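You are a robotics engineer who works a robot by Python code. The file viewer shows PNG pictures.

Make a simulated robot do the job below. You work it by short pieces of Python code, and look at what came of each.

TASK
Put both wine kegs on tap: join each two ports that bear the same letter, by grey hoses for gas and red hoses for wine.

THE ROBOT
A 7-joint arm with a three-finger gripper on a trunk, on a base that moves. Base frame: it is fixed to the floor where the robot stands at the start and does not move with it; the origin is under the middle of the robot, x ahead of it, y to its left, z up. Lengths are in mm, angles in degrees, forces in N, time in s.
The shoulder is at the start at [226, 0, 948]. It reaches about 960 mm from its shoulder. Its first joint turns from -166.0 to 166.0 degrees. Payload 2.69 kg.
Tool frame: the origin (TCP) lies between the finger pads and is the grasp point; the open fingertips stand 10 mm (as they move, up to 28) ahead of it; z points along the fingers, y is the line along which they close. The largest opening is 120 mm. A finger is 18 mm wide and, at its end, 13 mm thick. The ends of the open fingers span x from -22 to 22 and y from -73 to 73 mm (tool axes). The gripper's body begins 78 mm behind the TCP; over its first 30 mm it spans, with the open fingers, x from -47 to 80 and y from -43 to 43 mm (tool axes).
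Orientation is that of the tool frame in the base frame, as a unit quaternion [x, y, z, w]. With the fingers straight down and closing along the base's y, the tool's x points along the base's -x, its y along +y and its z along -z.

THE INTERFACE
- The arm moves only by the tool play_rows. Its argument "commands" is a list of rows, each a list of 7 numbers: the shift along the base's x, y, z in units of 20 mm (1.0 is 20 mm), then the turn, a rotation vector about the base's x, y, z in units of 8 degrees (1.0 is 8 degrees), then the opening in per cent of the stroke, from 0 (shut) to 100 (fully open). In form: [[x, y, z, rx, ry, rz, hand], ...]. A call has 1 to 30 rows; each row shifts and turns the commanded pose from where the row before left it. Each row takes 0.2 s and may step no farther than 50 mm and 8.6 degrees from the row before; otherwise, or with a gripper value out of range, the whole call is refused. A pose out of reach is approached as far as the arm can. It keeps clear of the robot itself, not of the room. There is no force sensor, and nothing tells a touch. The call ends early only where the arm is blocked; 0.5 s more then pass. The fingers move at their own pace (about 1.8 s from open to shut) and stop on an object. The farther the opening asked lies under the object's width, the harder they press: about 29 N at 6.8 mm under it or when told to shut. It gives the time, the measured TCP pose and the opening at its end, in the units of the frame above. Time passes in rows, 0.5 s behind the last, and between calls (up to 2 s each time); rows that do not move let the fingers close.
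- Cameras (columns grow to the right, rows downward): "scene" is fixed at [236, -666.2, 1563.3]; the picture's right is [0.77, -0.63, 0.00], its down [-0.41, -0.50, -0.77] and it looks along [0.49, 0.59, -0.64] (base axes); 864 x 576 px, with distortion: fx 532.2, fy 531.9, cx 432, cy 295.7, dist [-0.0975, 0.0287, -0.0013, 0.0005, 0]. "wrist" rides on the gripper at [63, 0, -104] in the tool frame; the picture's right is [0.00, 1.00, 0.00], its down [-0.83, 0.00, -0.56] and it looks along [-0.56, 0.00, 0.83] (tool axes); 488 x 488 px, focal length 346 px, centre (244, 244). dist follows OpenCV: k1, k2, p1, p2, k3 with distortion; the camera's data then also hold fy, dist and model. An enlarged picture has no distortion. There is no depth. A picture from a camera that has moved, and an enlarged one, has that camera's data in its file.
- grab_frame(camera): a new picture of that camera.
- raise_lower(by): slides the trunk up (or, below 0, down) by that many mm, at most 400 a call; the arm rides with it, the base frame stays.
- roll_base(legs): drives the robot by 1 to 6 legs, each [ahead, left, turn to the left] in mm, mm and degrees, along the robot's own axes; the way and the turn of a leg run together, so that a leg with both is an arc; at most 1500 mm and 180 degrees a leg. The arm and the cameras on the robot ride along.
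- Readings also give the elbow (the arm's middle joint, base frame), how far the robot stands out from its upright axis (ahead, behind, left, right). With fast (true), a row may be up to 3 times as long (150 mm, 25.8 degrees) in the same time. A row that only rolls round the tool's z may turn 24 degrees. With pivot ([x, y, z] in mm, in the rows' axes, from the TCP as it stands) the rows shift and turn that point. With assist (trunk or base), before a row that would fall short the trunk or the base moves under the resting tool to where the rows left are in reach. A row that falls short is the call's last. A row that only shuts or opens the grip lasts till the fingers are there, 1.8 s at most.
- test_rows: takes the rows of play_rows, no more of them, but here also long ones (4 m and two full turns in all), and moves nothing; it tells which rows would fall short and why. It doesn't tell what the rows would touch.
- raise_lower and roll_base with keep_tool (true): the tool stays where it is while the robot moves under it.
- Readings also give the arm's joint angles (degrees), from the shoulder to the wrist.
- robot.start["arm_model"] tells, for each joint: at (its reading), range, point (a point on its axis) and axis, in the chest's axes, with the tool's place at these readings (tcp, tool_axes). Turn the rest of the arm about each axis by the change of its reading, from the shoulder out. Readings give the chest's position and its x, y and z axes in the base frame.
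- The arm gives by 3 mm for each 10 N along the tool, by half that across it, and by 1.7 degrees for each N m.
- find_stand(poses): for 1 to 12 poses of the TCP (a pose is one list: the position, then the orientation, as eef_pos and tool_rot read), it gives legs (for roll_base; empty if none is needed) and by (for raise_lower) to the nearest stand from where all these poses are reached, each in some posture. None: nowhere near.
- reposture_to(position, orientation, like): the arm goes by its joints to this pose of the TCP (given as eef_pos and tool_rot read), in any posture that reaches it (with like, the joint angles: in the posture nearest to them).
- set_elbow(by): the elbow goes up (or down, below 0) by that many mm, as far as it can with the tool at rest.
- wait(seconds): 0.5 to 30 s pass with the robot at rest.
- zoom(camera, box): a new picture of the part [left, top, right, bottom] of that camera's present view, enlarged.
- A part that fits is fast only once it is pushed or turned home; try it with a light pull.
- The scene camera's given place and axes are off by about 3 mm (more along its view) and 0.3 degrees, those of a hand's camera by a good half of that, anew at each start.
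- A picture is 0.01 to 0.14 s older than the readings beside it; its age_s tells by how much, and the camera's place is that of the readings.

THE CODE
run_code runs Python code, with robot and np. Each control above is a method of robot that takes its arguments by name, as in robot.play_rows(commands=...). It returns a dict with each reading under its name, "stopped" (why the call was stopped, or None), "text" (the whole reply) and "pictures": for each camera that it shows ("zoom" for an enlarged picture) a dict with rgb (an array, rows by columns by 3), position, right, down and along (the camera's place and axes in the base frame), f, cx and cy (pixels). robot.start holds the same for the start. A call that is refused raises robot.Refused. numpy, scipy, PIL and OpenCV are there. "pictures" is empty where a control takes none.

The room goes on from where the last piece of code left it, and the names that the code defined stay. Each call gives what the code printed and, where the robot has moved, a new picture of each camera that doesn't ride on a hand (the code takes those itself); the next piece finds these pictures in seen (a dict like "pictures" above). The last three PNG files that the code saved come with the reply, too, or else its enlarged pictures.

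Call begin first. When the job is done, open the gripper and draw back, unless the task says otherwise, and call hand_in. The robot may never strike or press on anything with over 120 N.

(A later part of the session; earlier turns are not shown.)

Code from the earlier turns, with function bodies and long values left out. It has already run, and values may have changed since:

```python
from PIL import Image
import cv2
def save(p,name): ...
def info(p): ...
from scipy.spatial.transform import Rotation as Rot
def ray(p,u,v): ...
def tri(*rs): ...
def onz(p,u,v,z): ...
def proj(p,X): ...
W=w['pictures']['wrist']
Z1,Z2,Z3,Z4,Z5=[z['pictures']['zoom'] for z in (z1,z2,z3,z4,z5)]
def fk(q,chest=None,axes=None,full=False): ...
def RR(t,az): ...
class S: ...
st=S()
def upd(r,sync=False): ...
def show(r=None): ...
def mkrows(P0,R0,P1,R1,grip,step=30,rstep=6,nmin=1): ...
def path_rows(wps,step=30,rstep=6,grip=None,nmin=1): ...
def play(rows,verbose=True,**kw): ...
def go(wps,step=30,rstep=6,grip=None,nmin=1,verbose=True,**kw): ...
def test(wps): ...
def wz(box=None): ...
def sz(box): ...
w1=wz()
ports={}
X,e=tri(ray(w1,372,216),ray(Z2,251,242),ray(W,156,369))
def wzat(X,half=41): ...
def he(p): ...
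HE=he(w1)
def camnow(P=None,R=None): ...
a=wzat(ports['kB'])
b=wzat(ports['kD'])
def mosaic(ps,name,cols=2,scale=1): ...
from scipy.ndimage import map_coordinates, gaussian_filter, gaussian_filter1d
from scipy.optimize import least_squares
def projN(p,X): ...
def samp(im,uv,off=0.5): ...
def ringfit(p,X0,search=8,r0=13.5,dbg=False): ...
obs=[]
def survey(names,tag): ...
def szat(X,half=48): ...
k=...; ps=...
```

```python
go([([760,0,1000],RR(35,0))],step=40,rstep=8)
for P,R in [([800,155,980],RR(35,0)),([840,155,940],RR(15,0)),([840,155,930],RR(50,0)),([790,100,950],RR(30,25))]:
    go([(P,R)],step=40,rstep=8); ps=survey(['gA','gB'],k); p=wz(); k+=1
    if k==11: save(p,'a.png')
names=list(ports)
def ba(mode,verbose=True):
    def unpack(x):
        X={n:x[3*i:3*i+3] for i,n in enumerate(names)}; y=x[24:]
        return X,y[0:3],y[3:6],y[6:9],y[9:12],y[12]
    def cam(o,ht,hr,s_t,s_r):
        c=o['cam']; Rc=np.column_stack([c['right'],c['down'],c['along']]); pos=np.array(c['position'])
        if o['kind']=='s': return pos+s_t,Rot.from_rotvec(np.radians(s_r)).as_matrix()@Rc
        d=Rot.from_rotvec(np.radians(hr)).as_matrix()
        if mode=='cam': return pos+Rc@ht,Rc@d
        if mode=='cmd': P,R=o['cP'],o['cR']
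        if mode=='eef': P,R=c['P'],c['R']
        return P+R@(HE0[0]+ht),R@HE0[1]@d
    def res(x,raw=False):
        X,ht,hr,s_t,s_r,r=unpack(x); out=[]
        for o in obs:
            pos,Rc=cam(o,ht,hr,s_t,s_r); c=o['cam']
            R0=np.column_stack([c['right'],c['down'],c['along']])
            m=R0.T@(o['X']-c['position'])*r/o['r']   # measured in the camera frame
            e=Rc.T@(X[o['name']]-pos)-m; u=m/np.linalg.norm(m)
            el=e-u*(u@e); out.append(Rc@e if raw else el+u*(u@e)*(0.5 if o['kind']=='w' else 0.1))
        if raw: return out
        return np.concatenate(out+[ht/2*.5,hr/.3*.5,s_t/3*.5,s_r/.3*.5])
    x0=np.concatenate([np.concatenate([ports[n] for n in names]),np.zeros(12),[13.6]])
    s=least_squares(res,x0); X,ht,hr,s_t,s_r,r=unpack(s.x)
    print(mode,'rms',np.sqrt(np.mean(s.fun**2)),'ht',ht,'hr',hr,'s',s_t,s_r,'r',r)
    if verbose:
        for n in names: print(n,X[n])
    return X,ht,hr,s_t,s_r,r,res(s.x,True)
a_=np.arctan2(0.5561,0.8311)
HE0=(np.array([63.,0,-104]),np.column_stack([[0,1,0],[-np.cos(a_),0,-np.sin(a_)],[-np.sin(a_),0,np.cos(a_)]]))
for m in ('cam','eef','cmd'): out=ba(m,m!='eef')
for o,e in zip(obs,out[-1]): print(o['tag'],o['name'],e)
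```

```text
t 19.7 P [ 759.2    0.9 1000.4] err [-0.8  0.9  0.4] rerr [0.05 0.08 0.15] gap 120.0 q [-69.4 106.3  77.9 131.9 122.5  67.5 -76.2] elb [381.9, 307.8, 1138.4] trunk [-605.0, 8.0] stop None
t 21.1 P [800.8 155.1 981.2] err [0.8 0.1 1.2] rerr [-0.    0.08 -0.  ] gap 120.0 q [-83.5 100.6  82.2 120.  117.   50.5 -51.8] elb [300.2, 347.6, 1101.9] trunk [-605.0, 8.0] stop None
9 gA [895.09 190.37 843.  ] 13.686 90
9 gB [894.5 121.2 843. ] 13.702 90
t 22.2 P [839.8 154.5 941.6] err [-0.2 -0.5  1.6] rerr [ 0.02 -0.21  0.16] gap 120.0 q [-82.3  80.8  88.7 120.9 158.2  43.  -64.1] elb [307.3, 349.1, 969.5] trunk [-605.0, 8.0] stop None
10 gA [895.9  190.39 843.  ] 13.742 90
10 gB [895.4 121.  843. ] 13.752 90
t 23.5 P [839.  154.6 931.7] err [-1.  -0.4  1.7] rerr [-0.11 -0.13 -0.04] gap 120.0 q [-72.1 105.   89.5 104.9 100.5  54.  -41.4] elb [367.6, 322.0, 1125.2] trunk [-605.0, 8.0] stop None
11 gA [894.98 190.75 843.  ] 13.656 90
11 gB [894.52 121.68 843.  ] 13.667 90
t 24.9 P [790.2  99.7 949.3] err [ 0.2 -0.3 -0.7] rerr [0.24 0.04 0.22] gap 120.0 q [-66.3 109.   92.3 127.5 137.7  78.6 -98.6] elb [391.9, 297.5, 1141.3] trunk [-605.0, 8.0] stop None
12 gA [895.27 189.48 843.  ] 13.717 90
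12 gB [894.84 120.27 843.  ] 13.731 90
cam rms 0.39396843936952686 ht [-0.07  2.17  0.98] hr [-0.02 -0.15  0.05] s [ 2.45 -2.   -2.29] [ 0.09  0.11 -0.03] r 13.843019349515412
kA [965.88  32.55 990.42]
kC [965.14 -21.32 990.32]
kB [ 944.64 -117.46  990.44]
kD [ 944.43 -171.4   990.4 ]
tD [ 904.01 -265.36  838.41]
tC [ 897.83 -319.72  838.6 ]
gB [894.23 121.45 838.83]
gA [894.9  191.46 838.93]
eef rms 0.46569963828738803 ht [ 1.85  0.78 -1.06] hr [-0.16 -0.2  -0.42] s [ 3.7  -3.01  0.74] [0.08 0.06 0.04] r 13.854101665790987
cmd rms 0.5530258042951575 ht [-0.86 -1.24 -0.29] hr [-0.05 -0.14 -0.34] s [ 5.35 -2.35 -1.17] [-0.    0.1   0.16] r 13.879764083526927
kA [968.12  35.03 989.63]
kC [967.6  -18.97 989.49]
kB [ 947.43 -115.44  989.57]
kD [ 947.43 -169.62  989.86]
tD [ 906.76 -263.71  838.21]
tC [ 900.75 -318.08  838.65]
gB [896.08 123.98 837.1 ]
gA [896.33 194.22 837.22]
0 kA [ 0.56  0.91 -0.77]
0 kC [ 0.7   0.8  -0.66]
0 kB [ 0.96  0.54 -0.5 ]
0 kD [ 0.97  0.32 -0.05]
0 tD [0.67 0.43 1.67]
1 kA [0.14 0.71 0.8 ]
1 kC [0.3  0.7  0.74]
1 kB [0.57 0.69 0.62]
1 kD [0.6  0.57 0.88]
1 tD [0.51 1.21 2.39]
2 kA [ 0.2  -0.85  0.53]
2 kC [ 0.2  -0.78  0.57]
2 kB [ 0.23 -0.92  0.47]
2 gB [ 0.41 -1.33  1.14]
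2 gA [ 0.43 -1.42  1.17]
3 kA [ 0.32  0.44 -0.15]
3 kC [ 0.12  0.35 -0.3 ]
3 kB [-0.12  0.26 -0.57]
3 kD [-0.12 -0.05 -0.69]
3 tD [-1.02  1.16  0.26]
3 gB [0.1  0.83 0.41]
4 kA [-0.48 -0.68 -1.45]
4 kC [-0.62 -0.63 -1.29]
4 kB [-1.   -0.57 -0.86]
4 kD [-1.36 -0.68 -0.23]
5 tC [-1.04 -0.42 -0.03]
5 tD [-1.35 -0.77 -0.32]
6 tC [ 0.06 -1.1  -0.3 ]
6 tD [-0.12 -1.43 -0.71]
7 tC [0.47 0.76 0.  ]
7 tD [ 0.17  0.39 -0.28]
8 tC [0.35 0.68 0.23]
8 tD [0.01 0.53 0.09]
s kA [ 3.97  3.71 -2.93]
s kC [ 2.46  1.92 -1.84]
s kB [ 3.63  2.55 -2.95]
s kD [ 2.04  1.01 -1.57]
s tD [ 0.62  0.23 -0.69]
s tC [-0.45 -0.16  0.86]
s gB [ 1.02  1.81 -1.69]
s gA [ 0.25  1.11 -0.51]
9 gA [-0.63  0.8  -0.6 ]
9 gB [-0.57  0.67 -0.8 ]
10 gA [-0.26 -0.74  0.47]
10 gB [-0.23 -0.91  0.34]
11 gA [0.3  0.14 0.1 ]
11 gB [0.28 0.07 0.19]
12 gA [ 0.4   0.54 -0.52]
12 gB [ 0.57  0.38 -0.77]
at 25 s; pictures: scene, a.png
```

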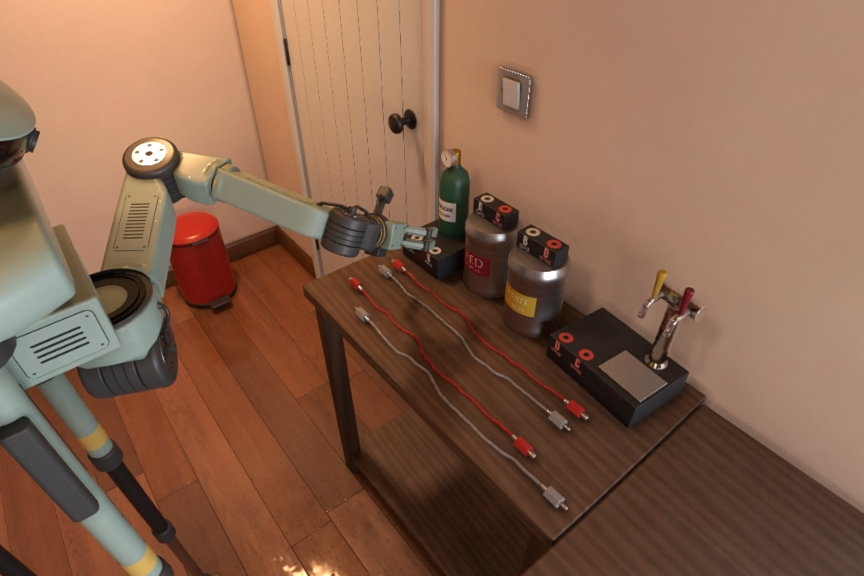

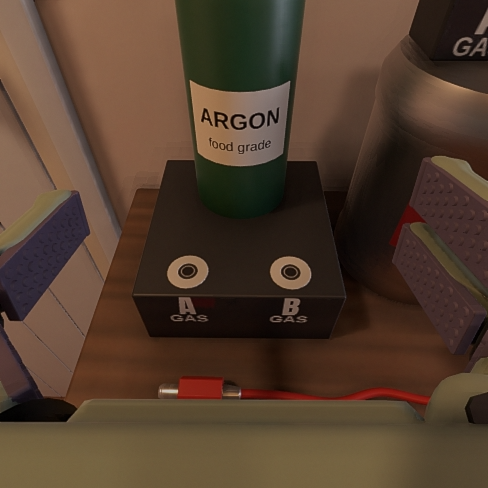

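```python
X,ht,hr,s_t,s_r,rr,_=ba('cam',False); ports=X
def fix(p):
    q=dict(p); Rc=np.column_stack([p['right'],p['down'],p['along']])
    if abs(p['position'][2]-1563.3)<0.01:
        q['position']=p['position']+s_t; Rc=Rot.from_rotvec(np.radians(s_r)).as_matrix()@Rc
    else:
        q['position']=p['position']+Rc@ht; Rc=Rc@Rot.from_rotvec(np.radians(hr)).as_matrix()
    q['right'],q['down'],q['along']=Rc.T; return q
go([([750,170,980],RR(56,0))],step=40,rstep=8)
L0=wz(); L1=wzat([810,185,792],50); 
go([([720,-100,1000],RR(56,0)),([740,-390,980],RR(56,0))],step=40,rstep=8)
R0=wz(); R1=wzat([795,-370,792],50)
mosaic([L0,L1,R0,R1],'a.png')
```

```text
cam rms 0.39396843936952686 ht [-0.07  2.17  0.98] hr [-0.02 -0.15  0.05] s [ 2.45 -2.   -2.29] [ 0.09  0.11 -0.03] r 13.843019349515412
t 26.4 P [750.2 170.  981.7] err [0.2 0.  1.7] rerr [-0.25  0.03  0.04] gap 120.0 q [-83.4 106.8  77.6 113.5  88.8  65.8 -36.3] elb [298.1, 337.8, 1136.0] trunk [-605.0, 8.0] stop None
t 29.8 P [ 740.6 -388.9  980. ] err [ 0.6  1.1 -0. ] rerr [0.11 0.17 0.03] gap 120.0 q [ -0.6 107.8  86.8  88.4 106.2  92.5 -87.1] elb [566.3, -32.5, 1140.9] trunk [-605.0, 8.0] stop None
at 30 s; pictures: scene, a.png
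```

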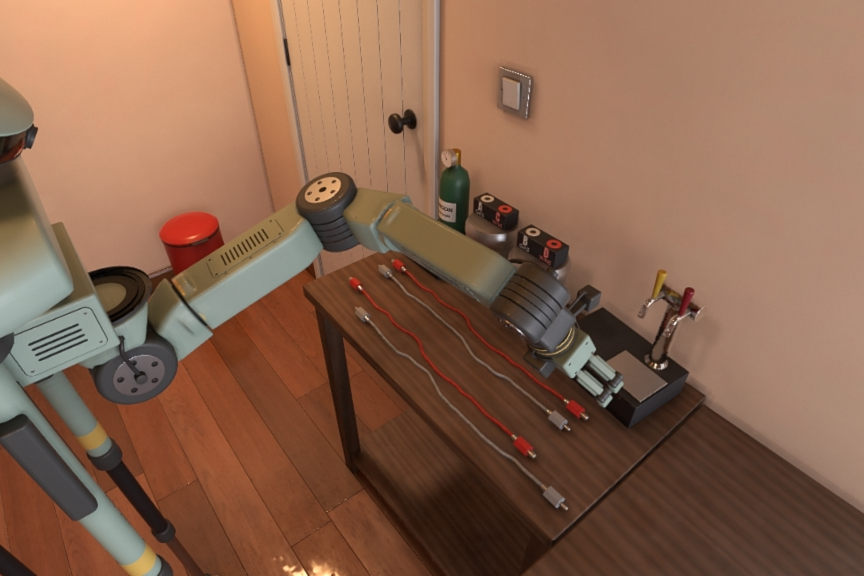

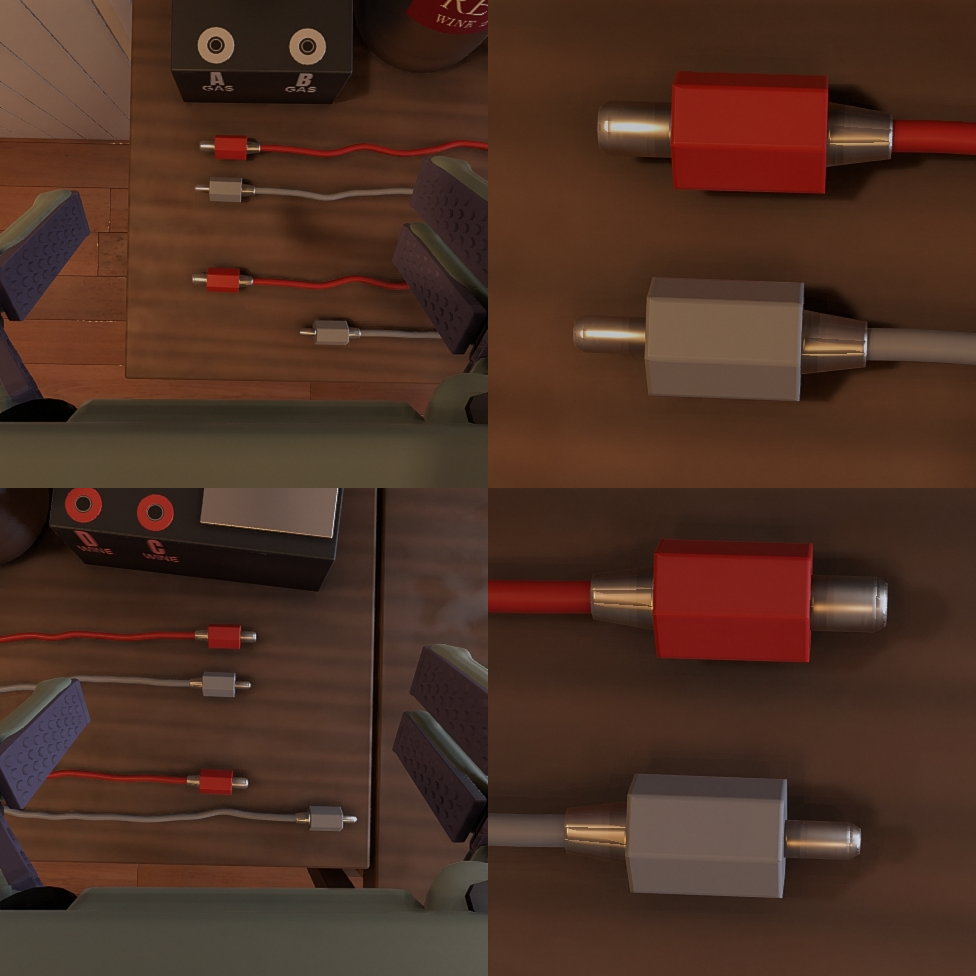

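```python
f=fix
for n,a,b in [('red tip',(886-488,604-488),(563,124)),('grey tip',(860-488,840-488),(487,173)),('red ferr',(591-488,598-488),(464,44)),('grey ferr',(565-488,830-488),(390,89))]:
    print(n,tri(ray(f(R1),*a),ray(f(Z3),*b)))
test([([760,-370,960],RR(90,45)),([800,-370,900],RR(95,90))])
go([([760,-370,960],RR(90,45)),([800,-370,900],RR(95,90))],step=40,rstep=8,grip=35)
play([[0,0,0,0,0,0,35]])
a=szat(st.P+[0,0,90],100); b=szat(st.P+[0,0,-5],48); c=wz()
play([[0,0,0,0,0,0,17.5]])
d=szat(st.P+[0,0,-5],48); e=wz()
save(a,'a.png'); mosaic([b,d],'b.png',cols=1); mosaic([c,e],'c.png')
FB,FD,FC,FE=b,d,c,e
```

```text
red tip (array([ 815.8 , -398.2 ,  793.26]), [0.54, 0.54])
grey tip (array([ 772.98, -393.5 ,  792.03]), [0.69, 0.69])
red ferr (array([ 816.91, -344.52,  792.99]), [0.45, 0.45])
grey ferr (array([ 774.85, -339.69,  791.65]), [0.49, 0.49])
every row is in reach
t 32.8 P [ 801.  -369.2  900.9] err [1.  0.8 0.9] rerr [-0.19  0.    0.08] gap 42.5 q [   5.7   95.7   80.8   50.9   88.5   96.3 -147.6] elb [577.2, -69.3, 1071.5] trunk [-605.0, 8.0] stop None
t 33.0 P [ 801.1 -369.2  900.6] err [1.1 0.8 0.6] rerr [-0.19  0.    0.08] gap 42.5 q [   5.7   95.7   80.8   51.    88.5   96.3 -147.5] elb [577.2, -69.3, 1071.5] trunk [-605.0, 8.0] stop None
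t 33.8 P [ 801.  -369.2  900.6] err [1.  0.8 0.6] rerr [-0.19  0.    0.08] gap 21.1 q [   5.7   95.7   80.8   51.    88.5   96.3 -147.5] elb [577.2, -69.3, 1071.5] trunk [-605.0, 8.0] stop None
at 34 s; pictures: scene, a.png, b.png, c.png
```

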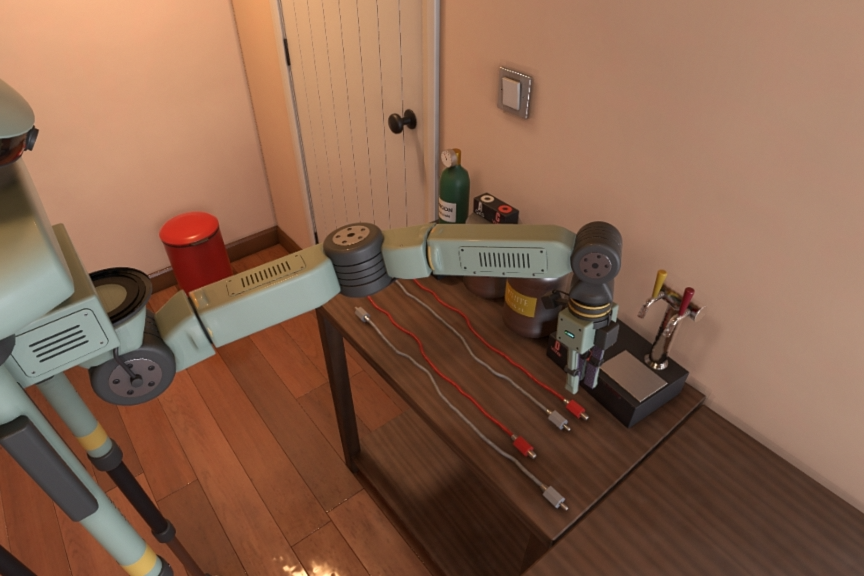

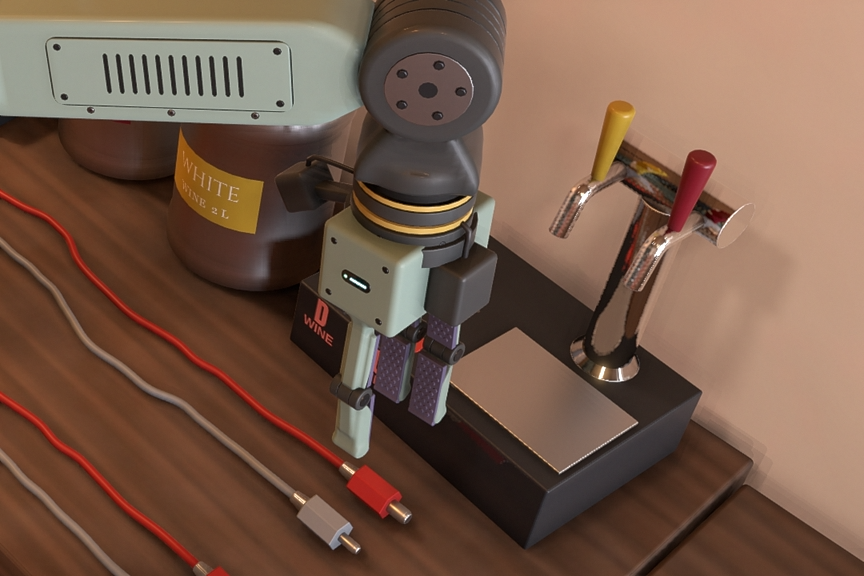

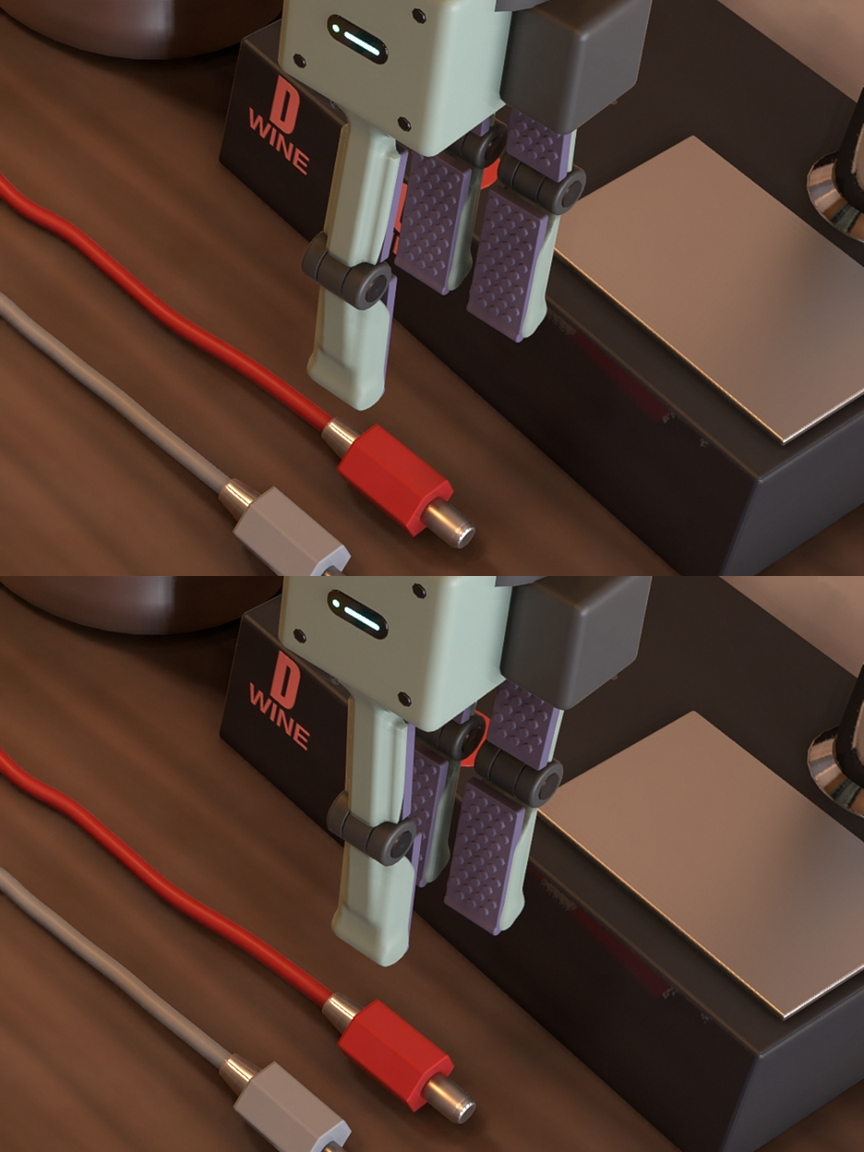

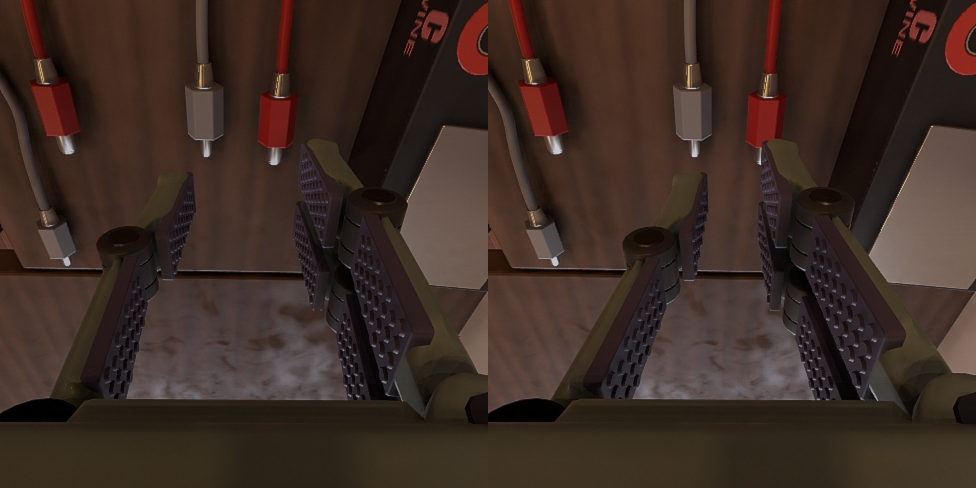

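```python
a=wz([180,120,340,280]); save(a,'a.png'); FW=a
b=szat(st.P+[0,0,-15],32); save(b,'b.png'); FS=b
def totool(X,P=None,R=None):
    P=st.P if P is None else P; R=st.R if R is None else R
    return R.T@(np.array(X)-P)
c=f(FW)
for gap in (21.1,):
  for x in (22,4,-4,-22):
    print(x,[ (z,proj(c,st.P+st.R@[x,gap/2,z]),proj(f(FS),st.P+st.R@[x,gap/2,z])) for z in (27,)])
```

```text
22 [(27, array([290.32,  49.9 ]), array([363.51, 236.79]))]
4 [(27, array([283.16, 185.85]), array([438.48, 285.18]))]
-4 [(27, array([280.3 , 240.23]), array([472.43, 307.09]))]
-22 [(27, array([274.46, 351.14]), array([550.27, 357.33]))]
at 34 s; pictures: a.png, b.png
```

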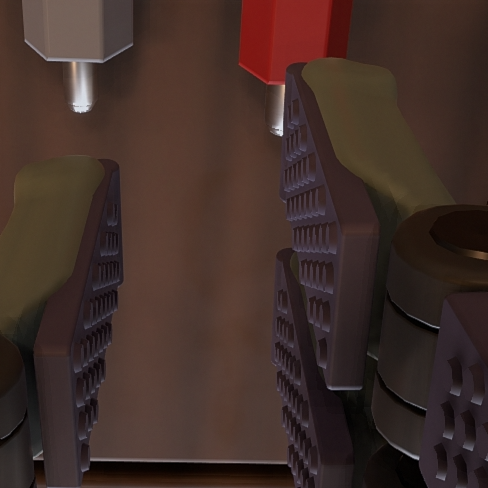

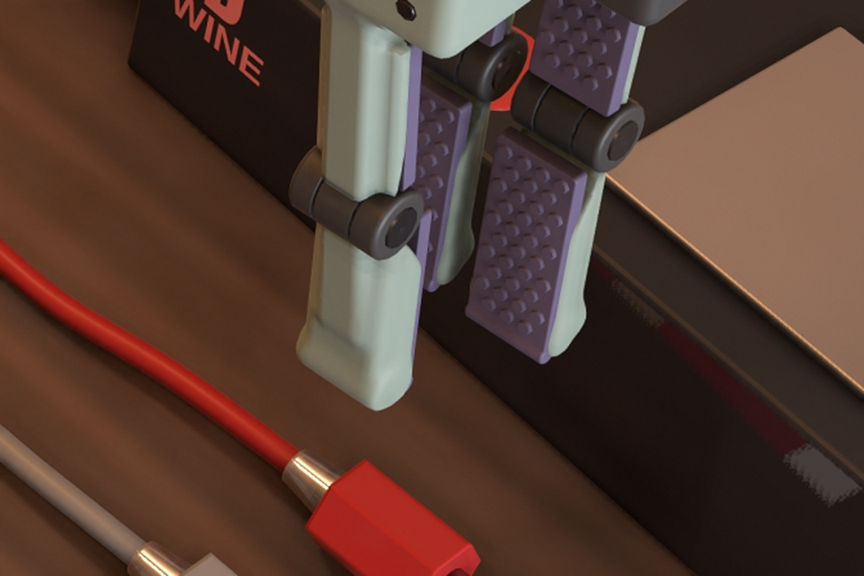

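```python
TZ=783.0
def pickpose(tip,ferr,a0=20.5,t=4,clear=1.0):
    tip=np.array(tip,float);ferr=np.array(ferr,float)
    u=ferr-tip;u[2]=0;u/=np.linalg.norm(u); mid=(tip+ferr)/2
    az=np.degrees(np.arctan2(u[1],u[0])); R=RR(90+t,az)
    G=mid+u*(14+a0-27); G[2]=TZ+9.7
    zt=TZ+clear+28*np.cos(np.radians(t))+22*np.sin(np.radians(t))
    P=G-R[:,2]*(zt-G[2])/np.cos(np.radians(t))
    return P,R
Pk,Rk=pickpose([815.8,-398.2,793],[816.9,-344.5,793]); print(Pk)
go([(Pk+[0,0,60],Rk)],grip=25)
go([(Pk+[0,0,22],Rk)],step=15)
a=wz([160,70,330,240]); b=szat(Pk+[0,0,-10],32); save(a,'a.png'); save(b,'b.png')
```

```text
[ 816.53 -362.4   813.47]
t 34.7 P [ 817.3 -362.   874.7] err [0.77 0.4  1.23] rerr [-0.21  0.29  0.03] gap 30.1 q [   7.3   94.1   82.4   45.8   89.5   95.2 -142.4] elb [577.7, -82.2, 1057.9] trunk [-605.0, 8.0] stop None
t 35.8 P [ 817.6 -361.8  836.7] err [1.07 0.6  1.23] rerr [-0.13  0.2   0.03] gap 30.1 q [   6.4   91.1   83.8   47.7   90.7   92.2 -143.1] elb [579.9, -74.8, 1036.6] trunk [-605.0, 8.0] stop None
at 36 s; pictures: scene, a.png, b.png
```

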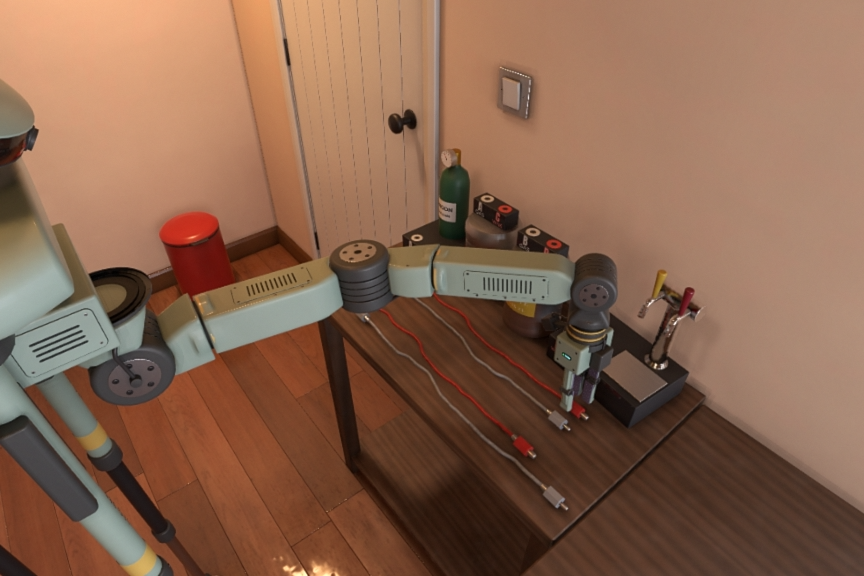

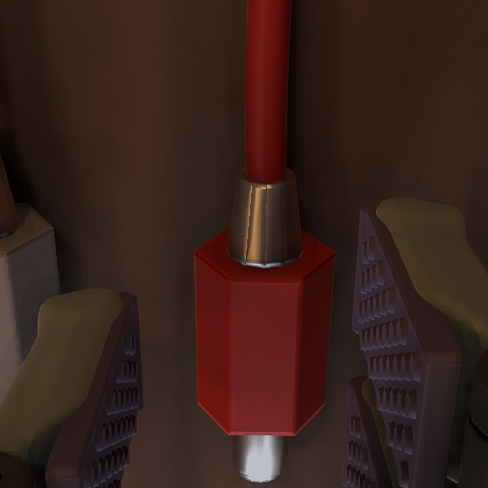

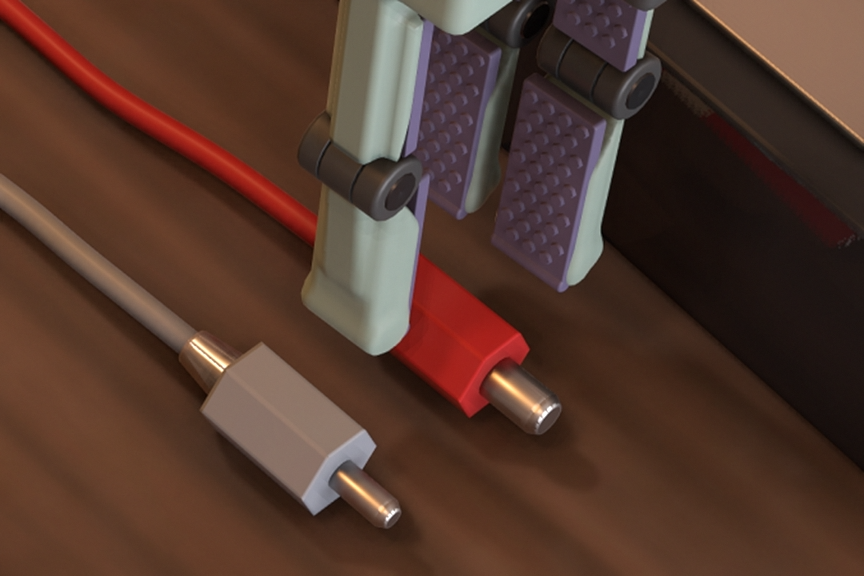

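```python
Hout=ba('cmd',False); Ht=HE0[0]+Hout[1]; HR=HE0[1]@Rot.from_rotvec(np.radians(Hout[2])).as_matrix()
def tcam(p):  # wrist picture expressed in the tool frame
    return dict(position=Ht.copy(),right=HR[:,0],down=HR[:,1],along=HR[:,2],f=p['f'],cx=p['cx'],cy=p['cy'],rgb=p['rgb'])
def wcam(p,P=None,R=None):
    P=st.cP if P is None else P;R=st.cR if R is None else R
    Rc=R@HR; return dict(position=P+R@Ht,right=Rc[:,0],down=Rc[:,1],along=Rc[:,2],f=p['f'],cx=p['cx'],cy=p['cy'],rgb=p['rgb'])
A=tcam(a)
for nm,pic,g,pts in [('a',a,30.1,[((22,1),(360,209)),((-4,1),(348,379)),((9,-1),(139,295))]),('FW',FW,21.1,[((22,1),(285,63)),((-4,1),(276,250)),((9,-1),(121,160))])]:
    for (x,s),uv in pts: print(nm,x,proj(tcam(pic),[x,s*g/2,27.5]),uv)
# plug frame: origin at the body's front face centre, z toward the hose, x through a vertex
def hexv(k,a_,Rh): return np.array([Rh*np.cos(np.radians(60*k)),Rh*np.sin(np.radians(60*k)),a_])
C=wcam(a)
# world guess: z_p=+Y, x_p=+X, y_p=-Z  -> top vertices k=4 (-x side), 5 (+x side)
R0_=np.column_stack([[1,0,0],[0,0,-1],[0,1,0]])
pw=[((4,1),(231,281)),((5,1),(301,282)),((4,0),(229,435)),((5,0),(295,435)),((3,1),(195.5,250)),((0,1),(335,251)),((3,0),(197.5,403)),((0,0),(325,404))]
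def r_(x):
    R=Rot.from_rotvec(x[3:6]).as_matrix()@R0_
    return np.concatenate([proj(C,x[:3]+R@hexv(k,e*28,x[6]))-uv for (k,e),uv in pw])
s=least_squares(r_,[816,-384,793,0,0,0,11]); print(s.x[:3],np.degrees(s.x[3:6]),s.x[6],s.fun)
def r_(x):
    R=Rot.from_rotvec([0,0,x[3]]).as_matrix()@R0_
    return np.concatenate([proj(C,x[:3]+R@hexv(k,e*x[5],x[4]))-uv for (k,e),uv in pw]+[[x[2]-793]])
s=least_squares(r_,[816,-384,793,0,11,28]); print(s.x,np.degrees(s.x[3]),s.fun)
```

```text
cmd rms 0.5530258042891659 ht [-0.86 -1.24 -0.29] hr [-0.05 -0.14 -0.34] s [ 5.35 -2.35 -1.17] [-0.    0.1   0.16] r 13.87976378003693
a 22 [368.08 198.33] (360, 209)
a -4 [354.88 374.87] (348, 379)
a 9 [146.03 290.04] (139, 295)
FW 22 [294.05  58.02] (285, 63)
FW -4 [283.6 245.6] (276, 250)
FW 9 [128.35 155.83] (121, 160)
[ 817.79 -383.77  791.69] [ 2.99  0.11 -1.43] 10.623444151123762 [-1.66 -0.48  1.84 -0.86  0.39  0.33 -0.42  0.85 -0.48  0.66  0.23  0.84  1.3  -0.67 -1.19 -0.66]
[ 817.8  -383.15  793.     -0.03   10.66   27.03] -1.4721215012290587 [-1.88 -1.99  1.86 -2.24 -0.04 -0.71  0.06 -0.04 -0.55  2.03  0.29  2.46  0.67  0.23 -0.38  0.5   0.  ]
at 36 s; pictures: none, as the robot has not moved
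```

```python
Ht=Ht+[0.4,1.0,0]; print(Ht)
Pk=Pk+[2.3,0.2,-0.3]
go([(Pk+[0,0,22],Rk),(Pk,Rk)],step=8)
a=wz([170,120,330,280]); b=szat(Pk+[0,0,-10],32); save(a,'a.png'); save(b,'b.png')
```

```text
[  62.54   -0.24 -104.29]
t 37.1 P [ 820.7 -361.   814.5] err [1.87 1.2  1.33] rerr [-0.13  0.2   0.03] gap 30.1 q [   6.4   89.5   84.6   47.4   91.3   90.5 -142.7] elb [578.6, -76.0, 1027.2] trunk [-605.0, 8.0] stop None
at 37 s; pictures: scene, a.png, b.png
```

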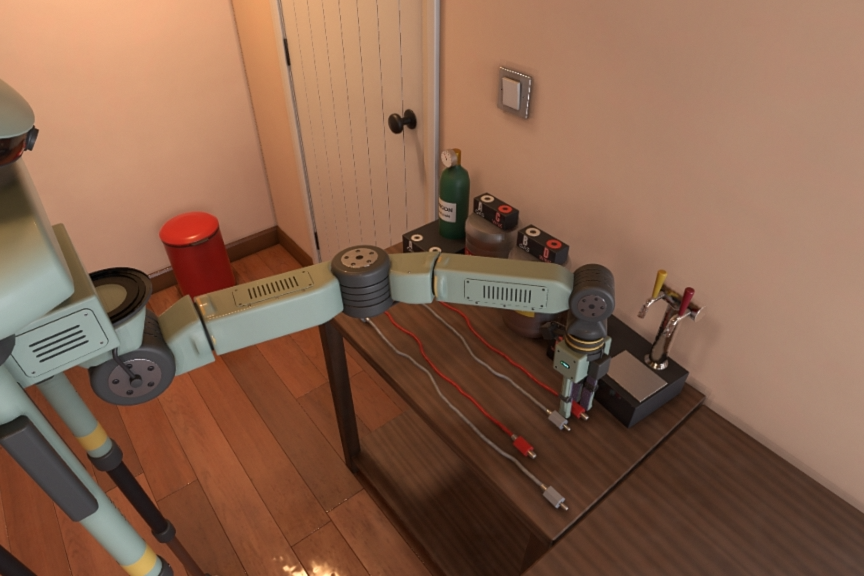

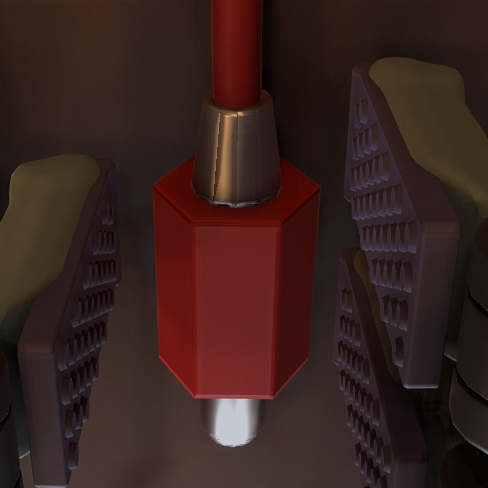

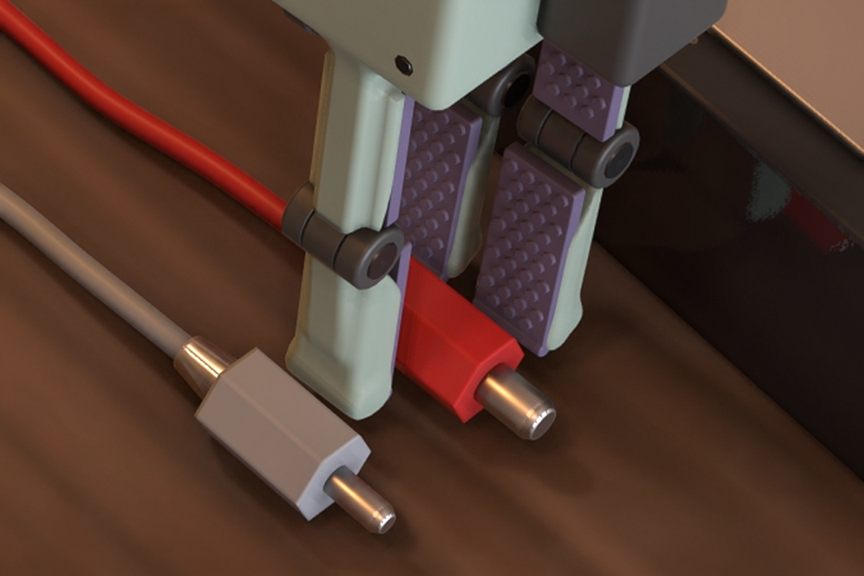

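```python
PL=dict(Rh=10.85,L=28.,stub=14.,rs={'r':5.0,'g':3.5},f0=6.0,f1=4.3,fl=12.)
def inside(Xp,col):
    a_=Xp[...,2]; r=np.hypot(Xp[...,0],Xp[...,1]); ap=PL['Rh']*np.cos(np.pi/6)
    hx=np.max(np.abs(np.stack([Xp[...,0]*np.cos(t)+Xp[...,1]*np.sin(t) for t in np.radians([30,90,150])],-1)),-1)
    m=0.25
    return ((a_>m)&(a_<28-m)&(hx<ap-m))|((a_>=28)&(a_<40)&(r<PL['f0']+(PL['f1']-PL['f0'])*(a_-28)/12-m))|((a_>=40)&(a_<60)&(r<3.3))|((a_>-14+m)&(a_<=0)&(r<PL['rs'][col]-m-0.6))
def infinger(Xt,gap):
    x,y,z=Xt[...,0],Xt[...,1],Xt[...,2]; zz=(z<27.8)&(z>-60)
    return zz&(((y>gap/2-.3)&(y<gap/2+13)&(np.abs(x)>3.7)&(np.abs(x)<22.3))|((y<-gap/2+.3)&(y>-gap/2-13)&(np.abs(x)<9.3)))
def model_pts(cp,col):
    P=[];T=[];K=[]
    def seg(a_,b_,n,kind):
        for s in np.linspace(0.1,0.9,n): P.append(a_+(b_-a_)*s);T.append((b_-a_)/np.linalg.norm(b_-a_));K.append(kind)
    Rh=PL['Rh']
    for k in range(6):
        seg(hexv(k,0,Rh),hexv(k,28,Rh),16,0); seg(hexv(k,0.1,Rh),hexv(k+1,0.1,Rh),8,1); seg(hexv(k,27.9,Rh),hexv(k+1,27.9,Rh),8,2)
    ph=np.arctan2(cp[1],cp[0]); D=np.hypot(cp[0],cp[1]); rs=PL['rs'][col]
    for sg in (1,-1):
        def sil(r,a_): t=ph+sg*np.arccos(min(1,r/D)); return np.array([r*np.cos(t),r*np.sin(t),a_])
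        seg(sil(rs,-12.5),sil(rs,0),10,3)
    return np.array(P),np.array(T),np.array(K)
def plugfit(C,t0,R0,col,gap=None,TT=None,wins=(2.0,1.0,0.6,0.4),name=None,prior=None):
    # C camera; t0,R0 plug pose in C's frame; TT=(P,R) of the tool in that frame for finger occlusion
    im=gaussian_filter(np.sqrt(C['rgb'].astype(float))*16,(1,1,0)); t,R=np.array(t0,float),R0.copy()
    for w_ in wins:
        cp=R.T@(C['position']-t); P,T,K=model_pts(cp,col)
        d=cp-P; d/=np.linalg.norm(d,axis=1)[:,None]; Q=P[:,None]+d[:,None]*np.arange(0.7,70,0.7)[None,:,None]
        vis=~inside(Q,col).any(1)
        if gap is not None:
            Qw=Q@R.T+t
            if TT is not None: Qw=(Qw-TT[0])@TT[1]
            vis&=~infinger(Qw,gap)[:,2:].any(1)
        P,T,K=P[vis],T[vis],K[vis]
        uv=projN(C,P@R.T+t); tv=projN(C,(P+T*.1)@R.T+t)-uv; tv/=np.linalg.norm(tv,axis=1)[:,None]; nv=np.stack([-tv[:,1],tv[:,0]],-1)
        sc=C['f']/((t-C['position'])@C['along']); ss=np.arange(-w_*sc-1,w_*sc+1.01,0.5)
        prof=0
        for o in (-2,0,2):
            G=uv[:,None]+nv[:,None]*ss[None,:,None]+tv[:,None]*o
            prof=prof+np.stack([samp(im[...,c],G) for c in range(3)],-1)/3
        ok=~np.isnan(prof).any((1,2)); g=np.linalg.norm(np.gradient(np.nan_to_num(prof),axis=1),axis=-1)*2
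        gw=g*np.exp(-0.5*(ss/(w_*sc*1.2))**2); k=gw.argmax(1); gm=g[np.arange(len(k)),k]
        ok&=(gm>1.2)&(k>0)&(k<len(ss)-1)
        M=(uv+nv*ss[k][:,None])[ok];N=nv[ok];Pp=P[ok];wt=np.clip(gm[ok]/5,0.3,1)
        c0=np.array([0,0,14.])
        def res(x):
            R2=Rot.from_rotvec(np.radians(x[3:])).as_matrix()@R; t2=t+R@c0+x[:3]-R2@c0
            e=((projN(C,Pp@R2.T+t2)-M)*N).sum(1)/sc*wt
            e=np.concatenate([e,x[:3]*0.02,x[3:]*0.01])
            if prior is not None: e=np.concatenate([e,prior(t2,R2)])
            return e
        s=least_squares(res,np.zeros(6),loss='soft_l1',f_scale=0.12); x=s.x
        R2=Rot.from_rotvec(np.radians(x[3:])).as_matrix()@R; t=t+R@c0+x[:3]-R2@c0; R=R2
    out=dict(t=t,R=R,n=int(ok.sum()),nv=len(ok),mad=float(np.median(np.abs(s.fun[:ok.sum()]))),tip=t-14*R[:,2],ax=R[:,2])
    sc2=2; img=cv2.resize(np.clip(np.sqrt(C['rgb']/255.)*255,0,255).astype(np.uint8),None,fx=sc2,fy=sc2,interpolation=cv2.INTER_CUBIC)
    for u in projN(C,P@R.T+t): cv2.circle(img,(int(round(u[0]*sc2-.5)),int(round(u[1]*sc2-.5))),2,(0,255,0),-1)
    for th in np.linspace(0,2*np.pi,40):
        for r,a_ in ((PL['rs'][col],-13),(PL['f1'],40)):
            u=projN(C,t+R@[r*np.cos(th),r*np.sin(th),a_]); cv2.circle(img,(int(u[0]*sc2),int(u[1]*sc2)),1,(0,255,255),-1)
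    out['img']=img
    if name: Image.fromarray(img).save(name)
    return out
def plugR(ax,roll=0,ref=(0,1,0)):
    z=np.array(ax,float);z/=np.linalg.norm(z);x=np.array(ref,float)-z*(z@ref);x/=np.linalg.norm(x)
    return np.column_stack([x,np.cross(z,x),z])@Rot.from_rotvec([0,0,np.radians(roll)]).as_matrix()
def rep(o):
    R=o['R']; x0=plugR(R[:,2]); roll=np.degrees(np.arctan2(R[:,0]@x0[:,1],R[:,0]@x0[:,0]))
    print('front',o['t'],'tip',o['tip'],'ax deg (y,z)',np.degrees(np.arcsin(o['ax'][1:])),'roll',round(roll,1),'n',o['n'],o['nv'],'mad',round(o['mad'],3))
ax0=np.array([np.cos(np.radians(4)),0,-np.sin(np.radians(4))])
o=plugfit(tcam(a),np.array([0,0,21.])-20.5*ax0,plugR(ax0),'r',gap=30,name='a.png'); rep(o)
play([[0,0,0,0,0,0,0]]); 
a=wz([170,120,330,280]); b=szat(Pk+[0,0,-10],32); save(b,'c.png')
o2=plugfit(tcam(a),o['t'],o['R'],'r',gap=st.r['finger_gap'],name='b.png'); rep(o2)
```

```text
front [-20.75   0.58  25.81] tip [-34.66   0.52  27.36] ax deg (y,z) [ 0.21 -6.36] roll 0.8 n 135 136 mad 0.071
t 37.8 P [ 820.7 -361.   814.3] err [1.87 1.2  1.13] rerr [-0.13  0.2   0.03] gap 21.7 q [   6.4   89.5   84.6   47.5   91.3   90.5 -142.7] elb [578.6, -76.0, 1027.2] trunk [-605.0, 8.0] stop None
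front [-20.97  -0.21  25.8 ] tip [-34.89  -0.28  27.28] ax deg (y,z) [ 0.29 -6.07] roll -1.8 n 123 123 mad 0.13
at 38 s; pictures: scene, a.png, c.png, b.png
```

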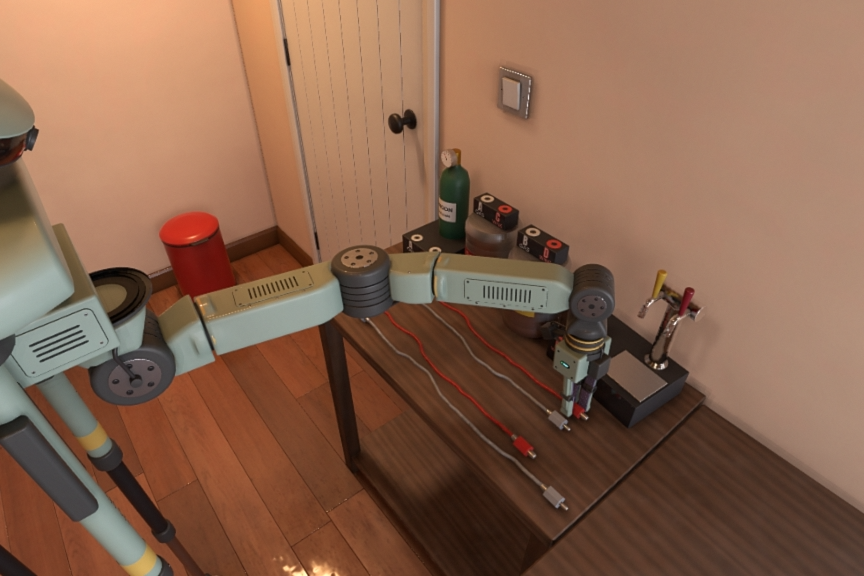

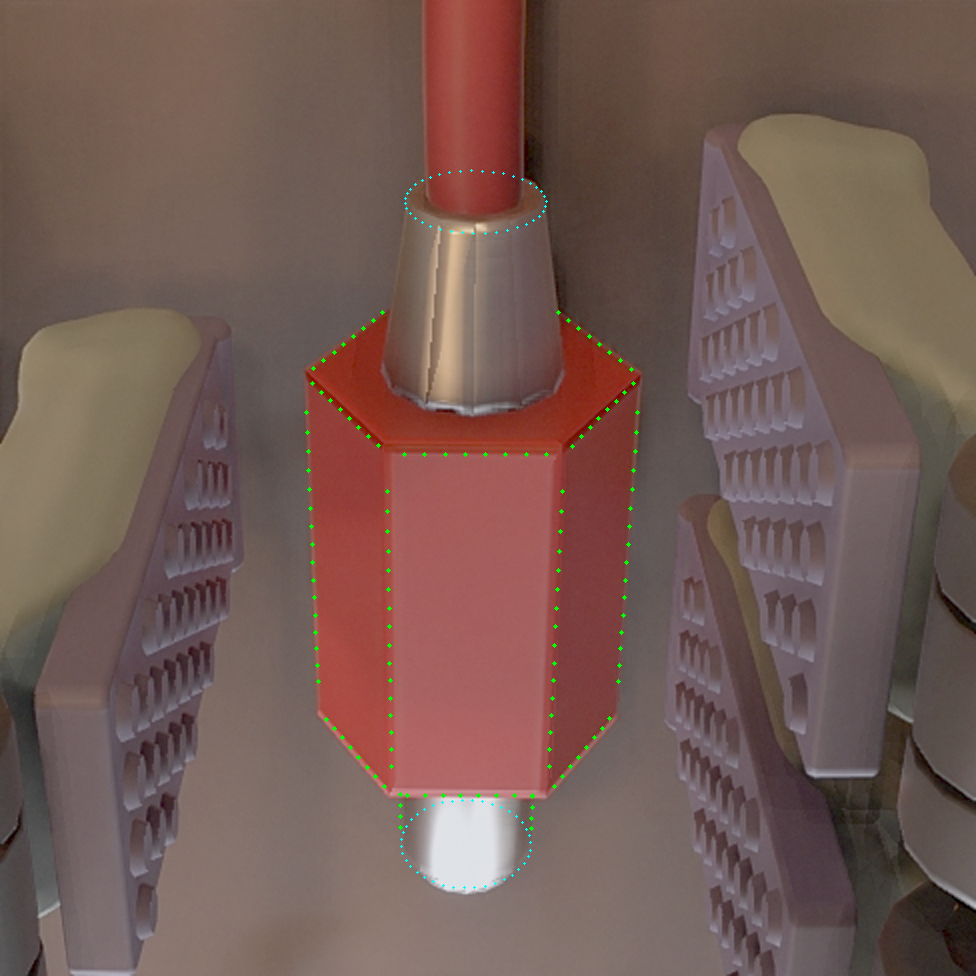

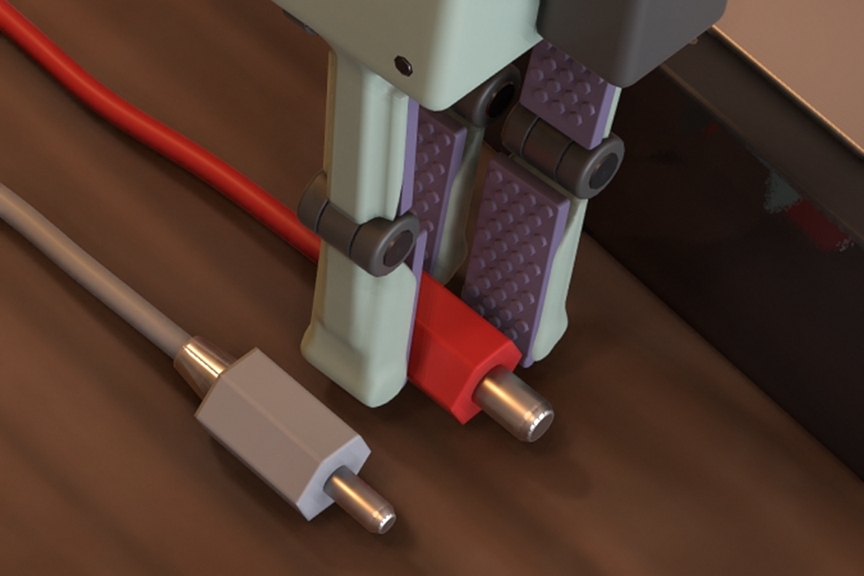

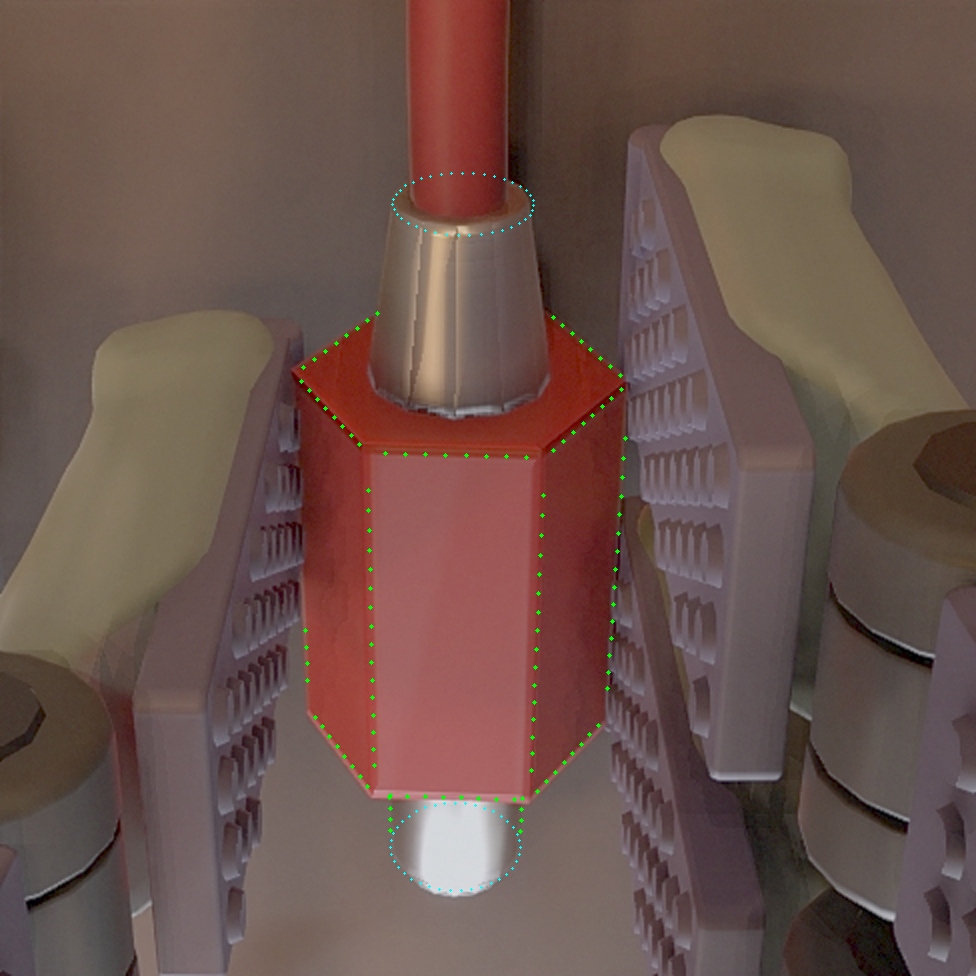

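```python
def fixs(p):
    q=dict(p); Rc=np.column_stack([p['right'],p['down'],p['along']])
    q['position']=p['position']+Hout[3]; Rc=Rot.from_rotvec(np.radians(Hout[4])).as_matrix()@Rc
    q['right'],q['down'],q['along']=Rc.T; return q
def onplane(C,uv,P0,n):
    o_,d=ray(C,*uv); return o_+d*((P0-o_)@n)/(d@n)
b=szat(Pk+[0,-12,-20],16); B=fixs(b)
img=b['rgb'].copy()
for X_ in [[-22,10.85,27.5],[-4,10.85,27.5],[-9,-10.85,27.5]]:
    u=proj(B,st.cP+st.cR@X_); cv2.circle(img,(int(u[0]),int(u[1])),3,(0,255,0),-1); print(u)
for k in range(6):
    u=proj(B,st.cP+st.cR@(o2['t']+o2['R']@hexv(k,0,10.85))); cv2.circle(img,(int(u[0]),int(u[1])),3,(0,255,255),-1);print(k,u)
Image.fromarray(img).save('a.png')
```

```text
[535.59 332.81]
[419.8 246.9]
[336.37 358.46]
0 [530.48 318.21]
1 [486.84 385.08]
2 [428.49 430.97]
3 [413.14 410.16]
4 [457.1  342.42]
5 [516.1  296.36]
at 38 s; pictures: a.png
```

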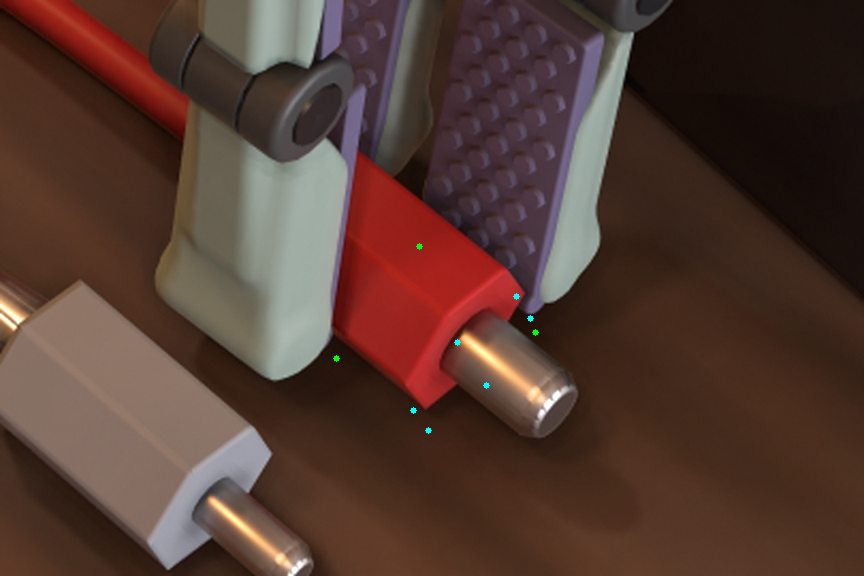

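```python
play([[0,0,0,0,0,0,24]])
go([(st.cP+[-0.3,0,-3.2],None)],nmin=2)
a=wz([170,120,330,280]); o=plugfit(tcam(a),o2['t']+[0,0,-3],o2['R'],'r',gap=st.r['finger_gap']); rep(o)
play([[0,0,0,0,0,0,0]])
a=wz([170,120,330,280]); o2=plugfit(tcam(a),o['t'],o['R'],'r',gap=st.r['finger_gap'],name='b.png'); rep(o2)
b=szat(Pk+[0,-12,-20],16); save(b,'a.png')
```

```text
t 38.4 P [ 820.7 -361.   814.4] err [1.87 1.2  1.23] rerr [-0.13  0.2   0.03] gap 28.8 q [   6.4   89.5   84.6   47.4   91.3   90.5 -142.7] elb [578.6, -76.0, 1027.2] trunk [-605.0, 8.0] stop None
t 39.1 P [ 819.4 -361.6  810.8] err [0.87 0.6  0.83] rerr [-0.13  0.2   0.03] gap 28.8 q [   6.4   89.2   84.7   47.5   91.4   90.2 -142.7] elb [582.2, -74.7, 1025.8] trunk [-605.0, 8.0] stop None
front [-21.09  -0.21  21.91] tip [-35.01  -0.2   23.41] ax deg (y,z) [-0.06 -6.19] roll -1.3 n 136 136 mad 0.068
t 40.1 P [ 819.1 -361.5  811.2] err [0.57 0.7  1.23] rerr [-0.13  0.2   0.03] gap 21.9 q [   6.4   89.3   84.7   47.5   91.4   90.2 -142.7] elb [581.7, -75.3, 1027.4] trunk [-605.0, 8.0] stop None
front [-21.28  -0.22  23.21] tip [-35.2   -0.27  24.66] ax deg (y,z) [ 0.23 -5.95] roll -1.6 n 125 125 mad 0.111
at 40 s; pictures: scene, b.png, a.png
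```

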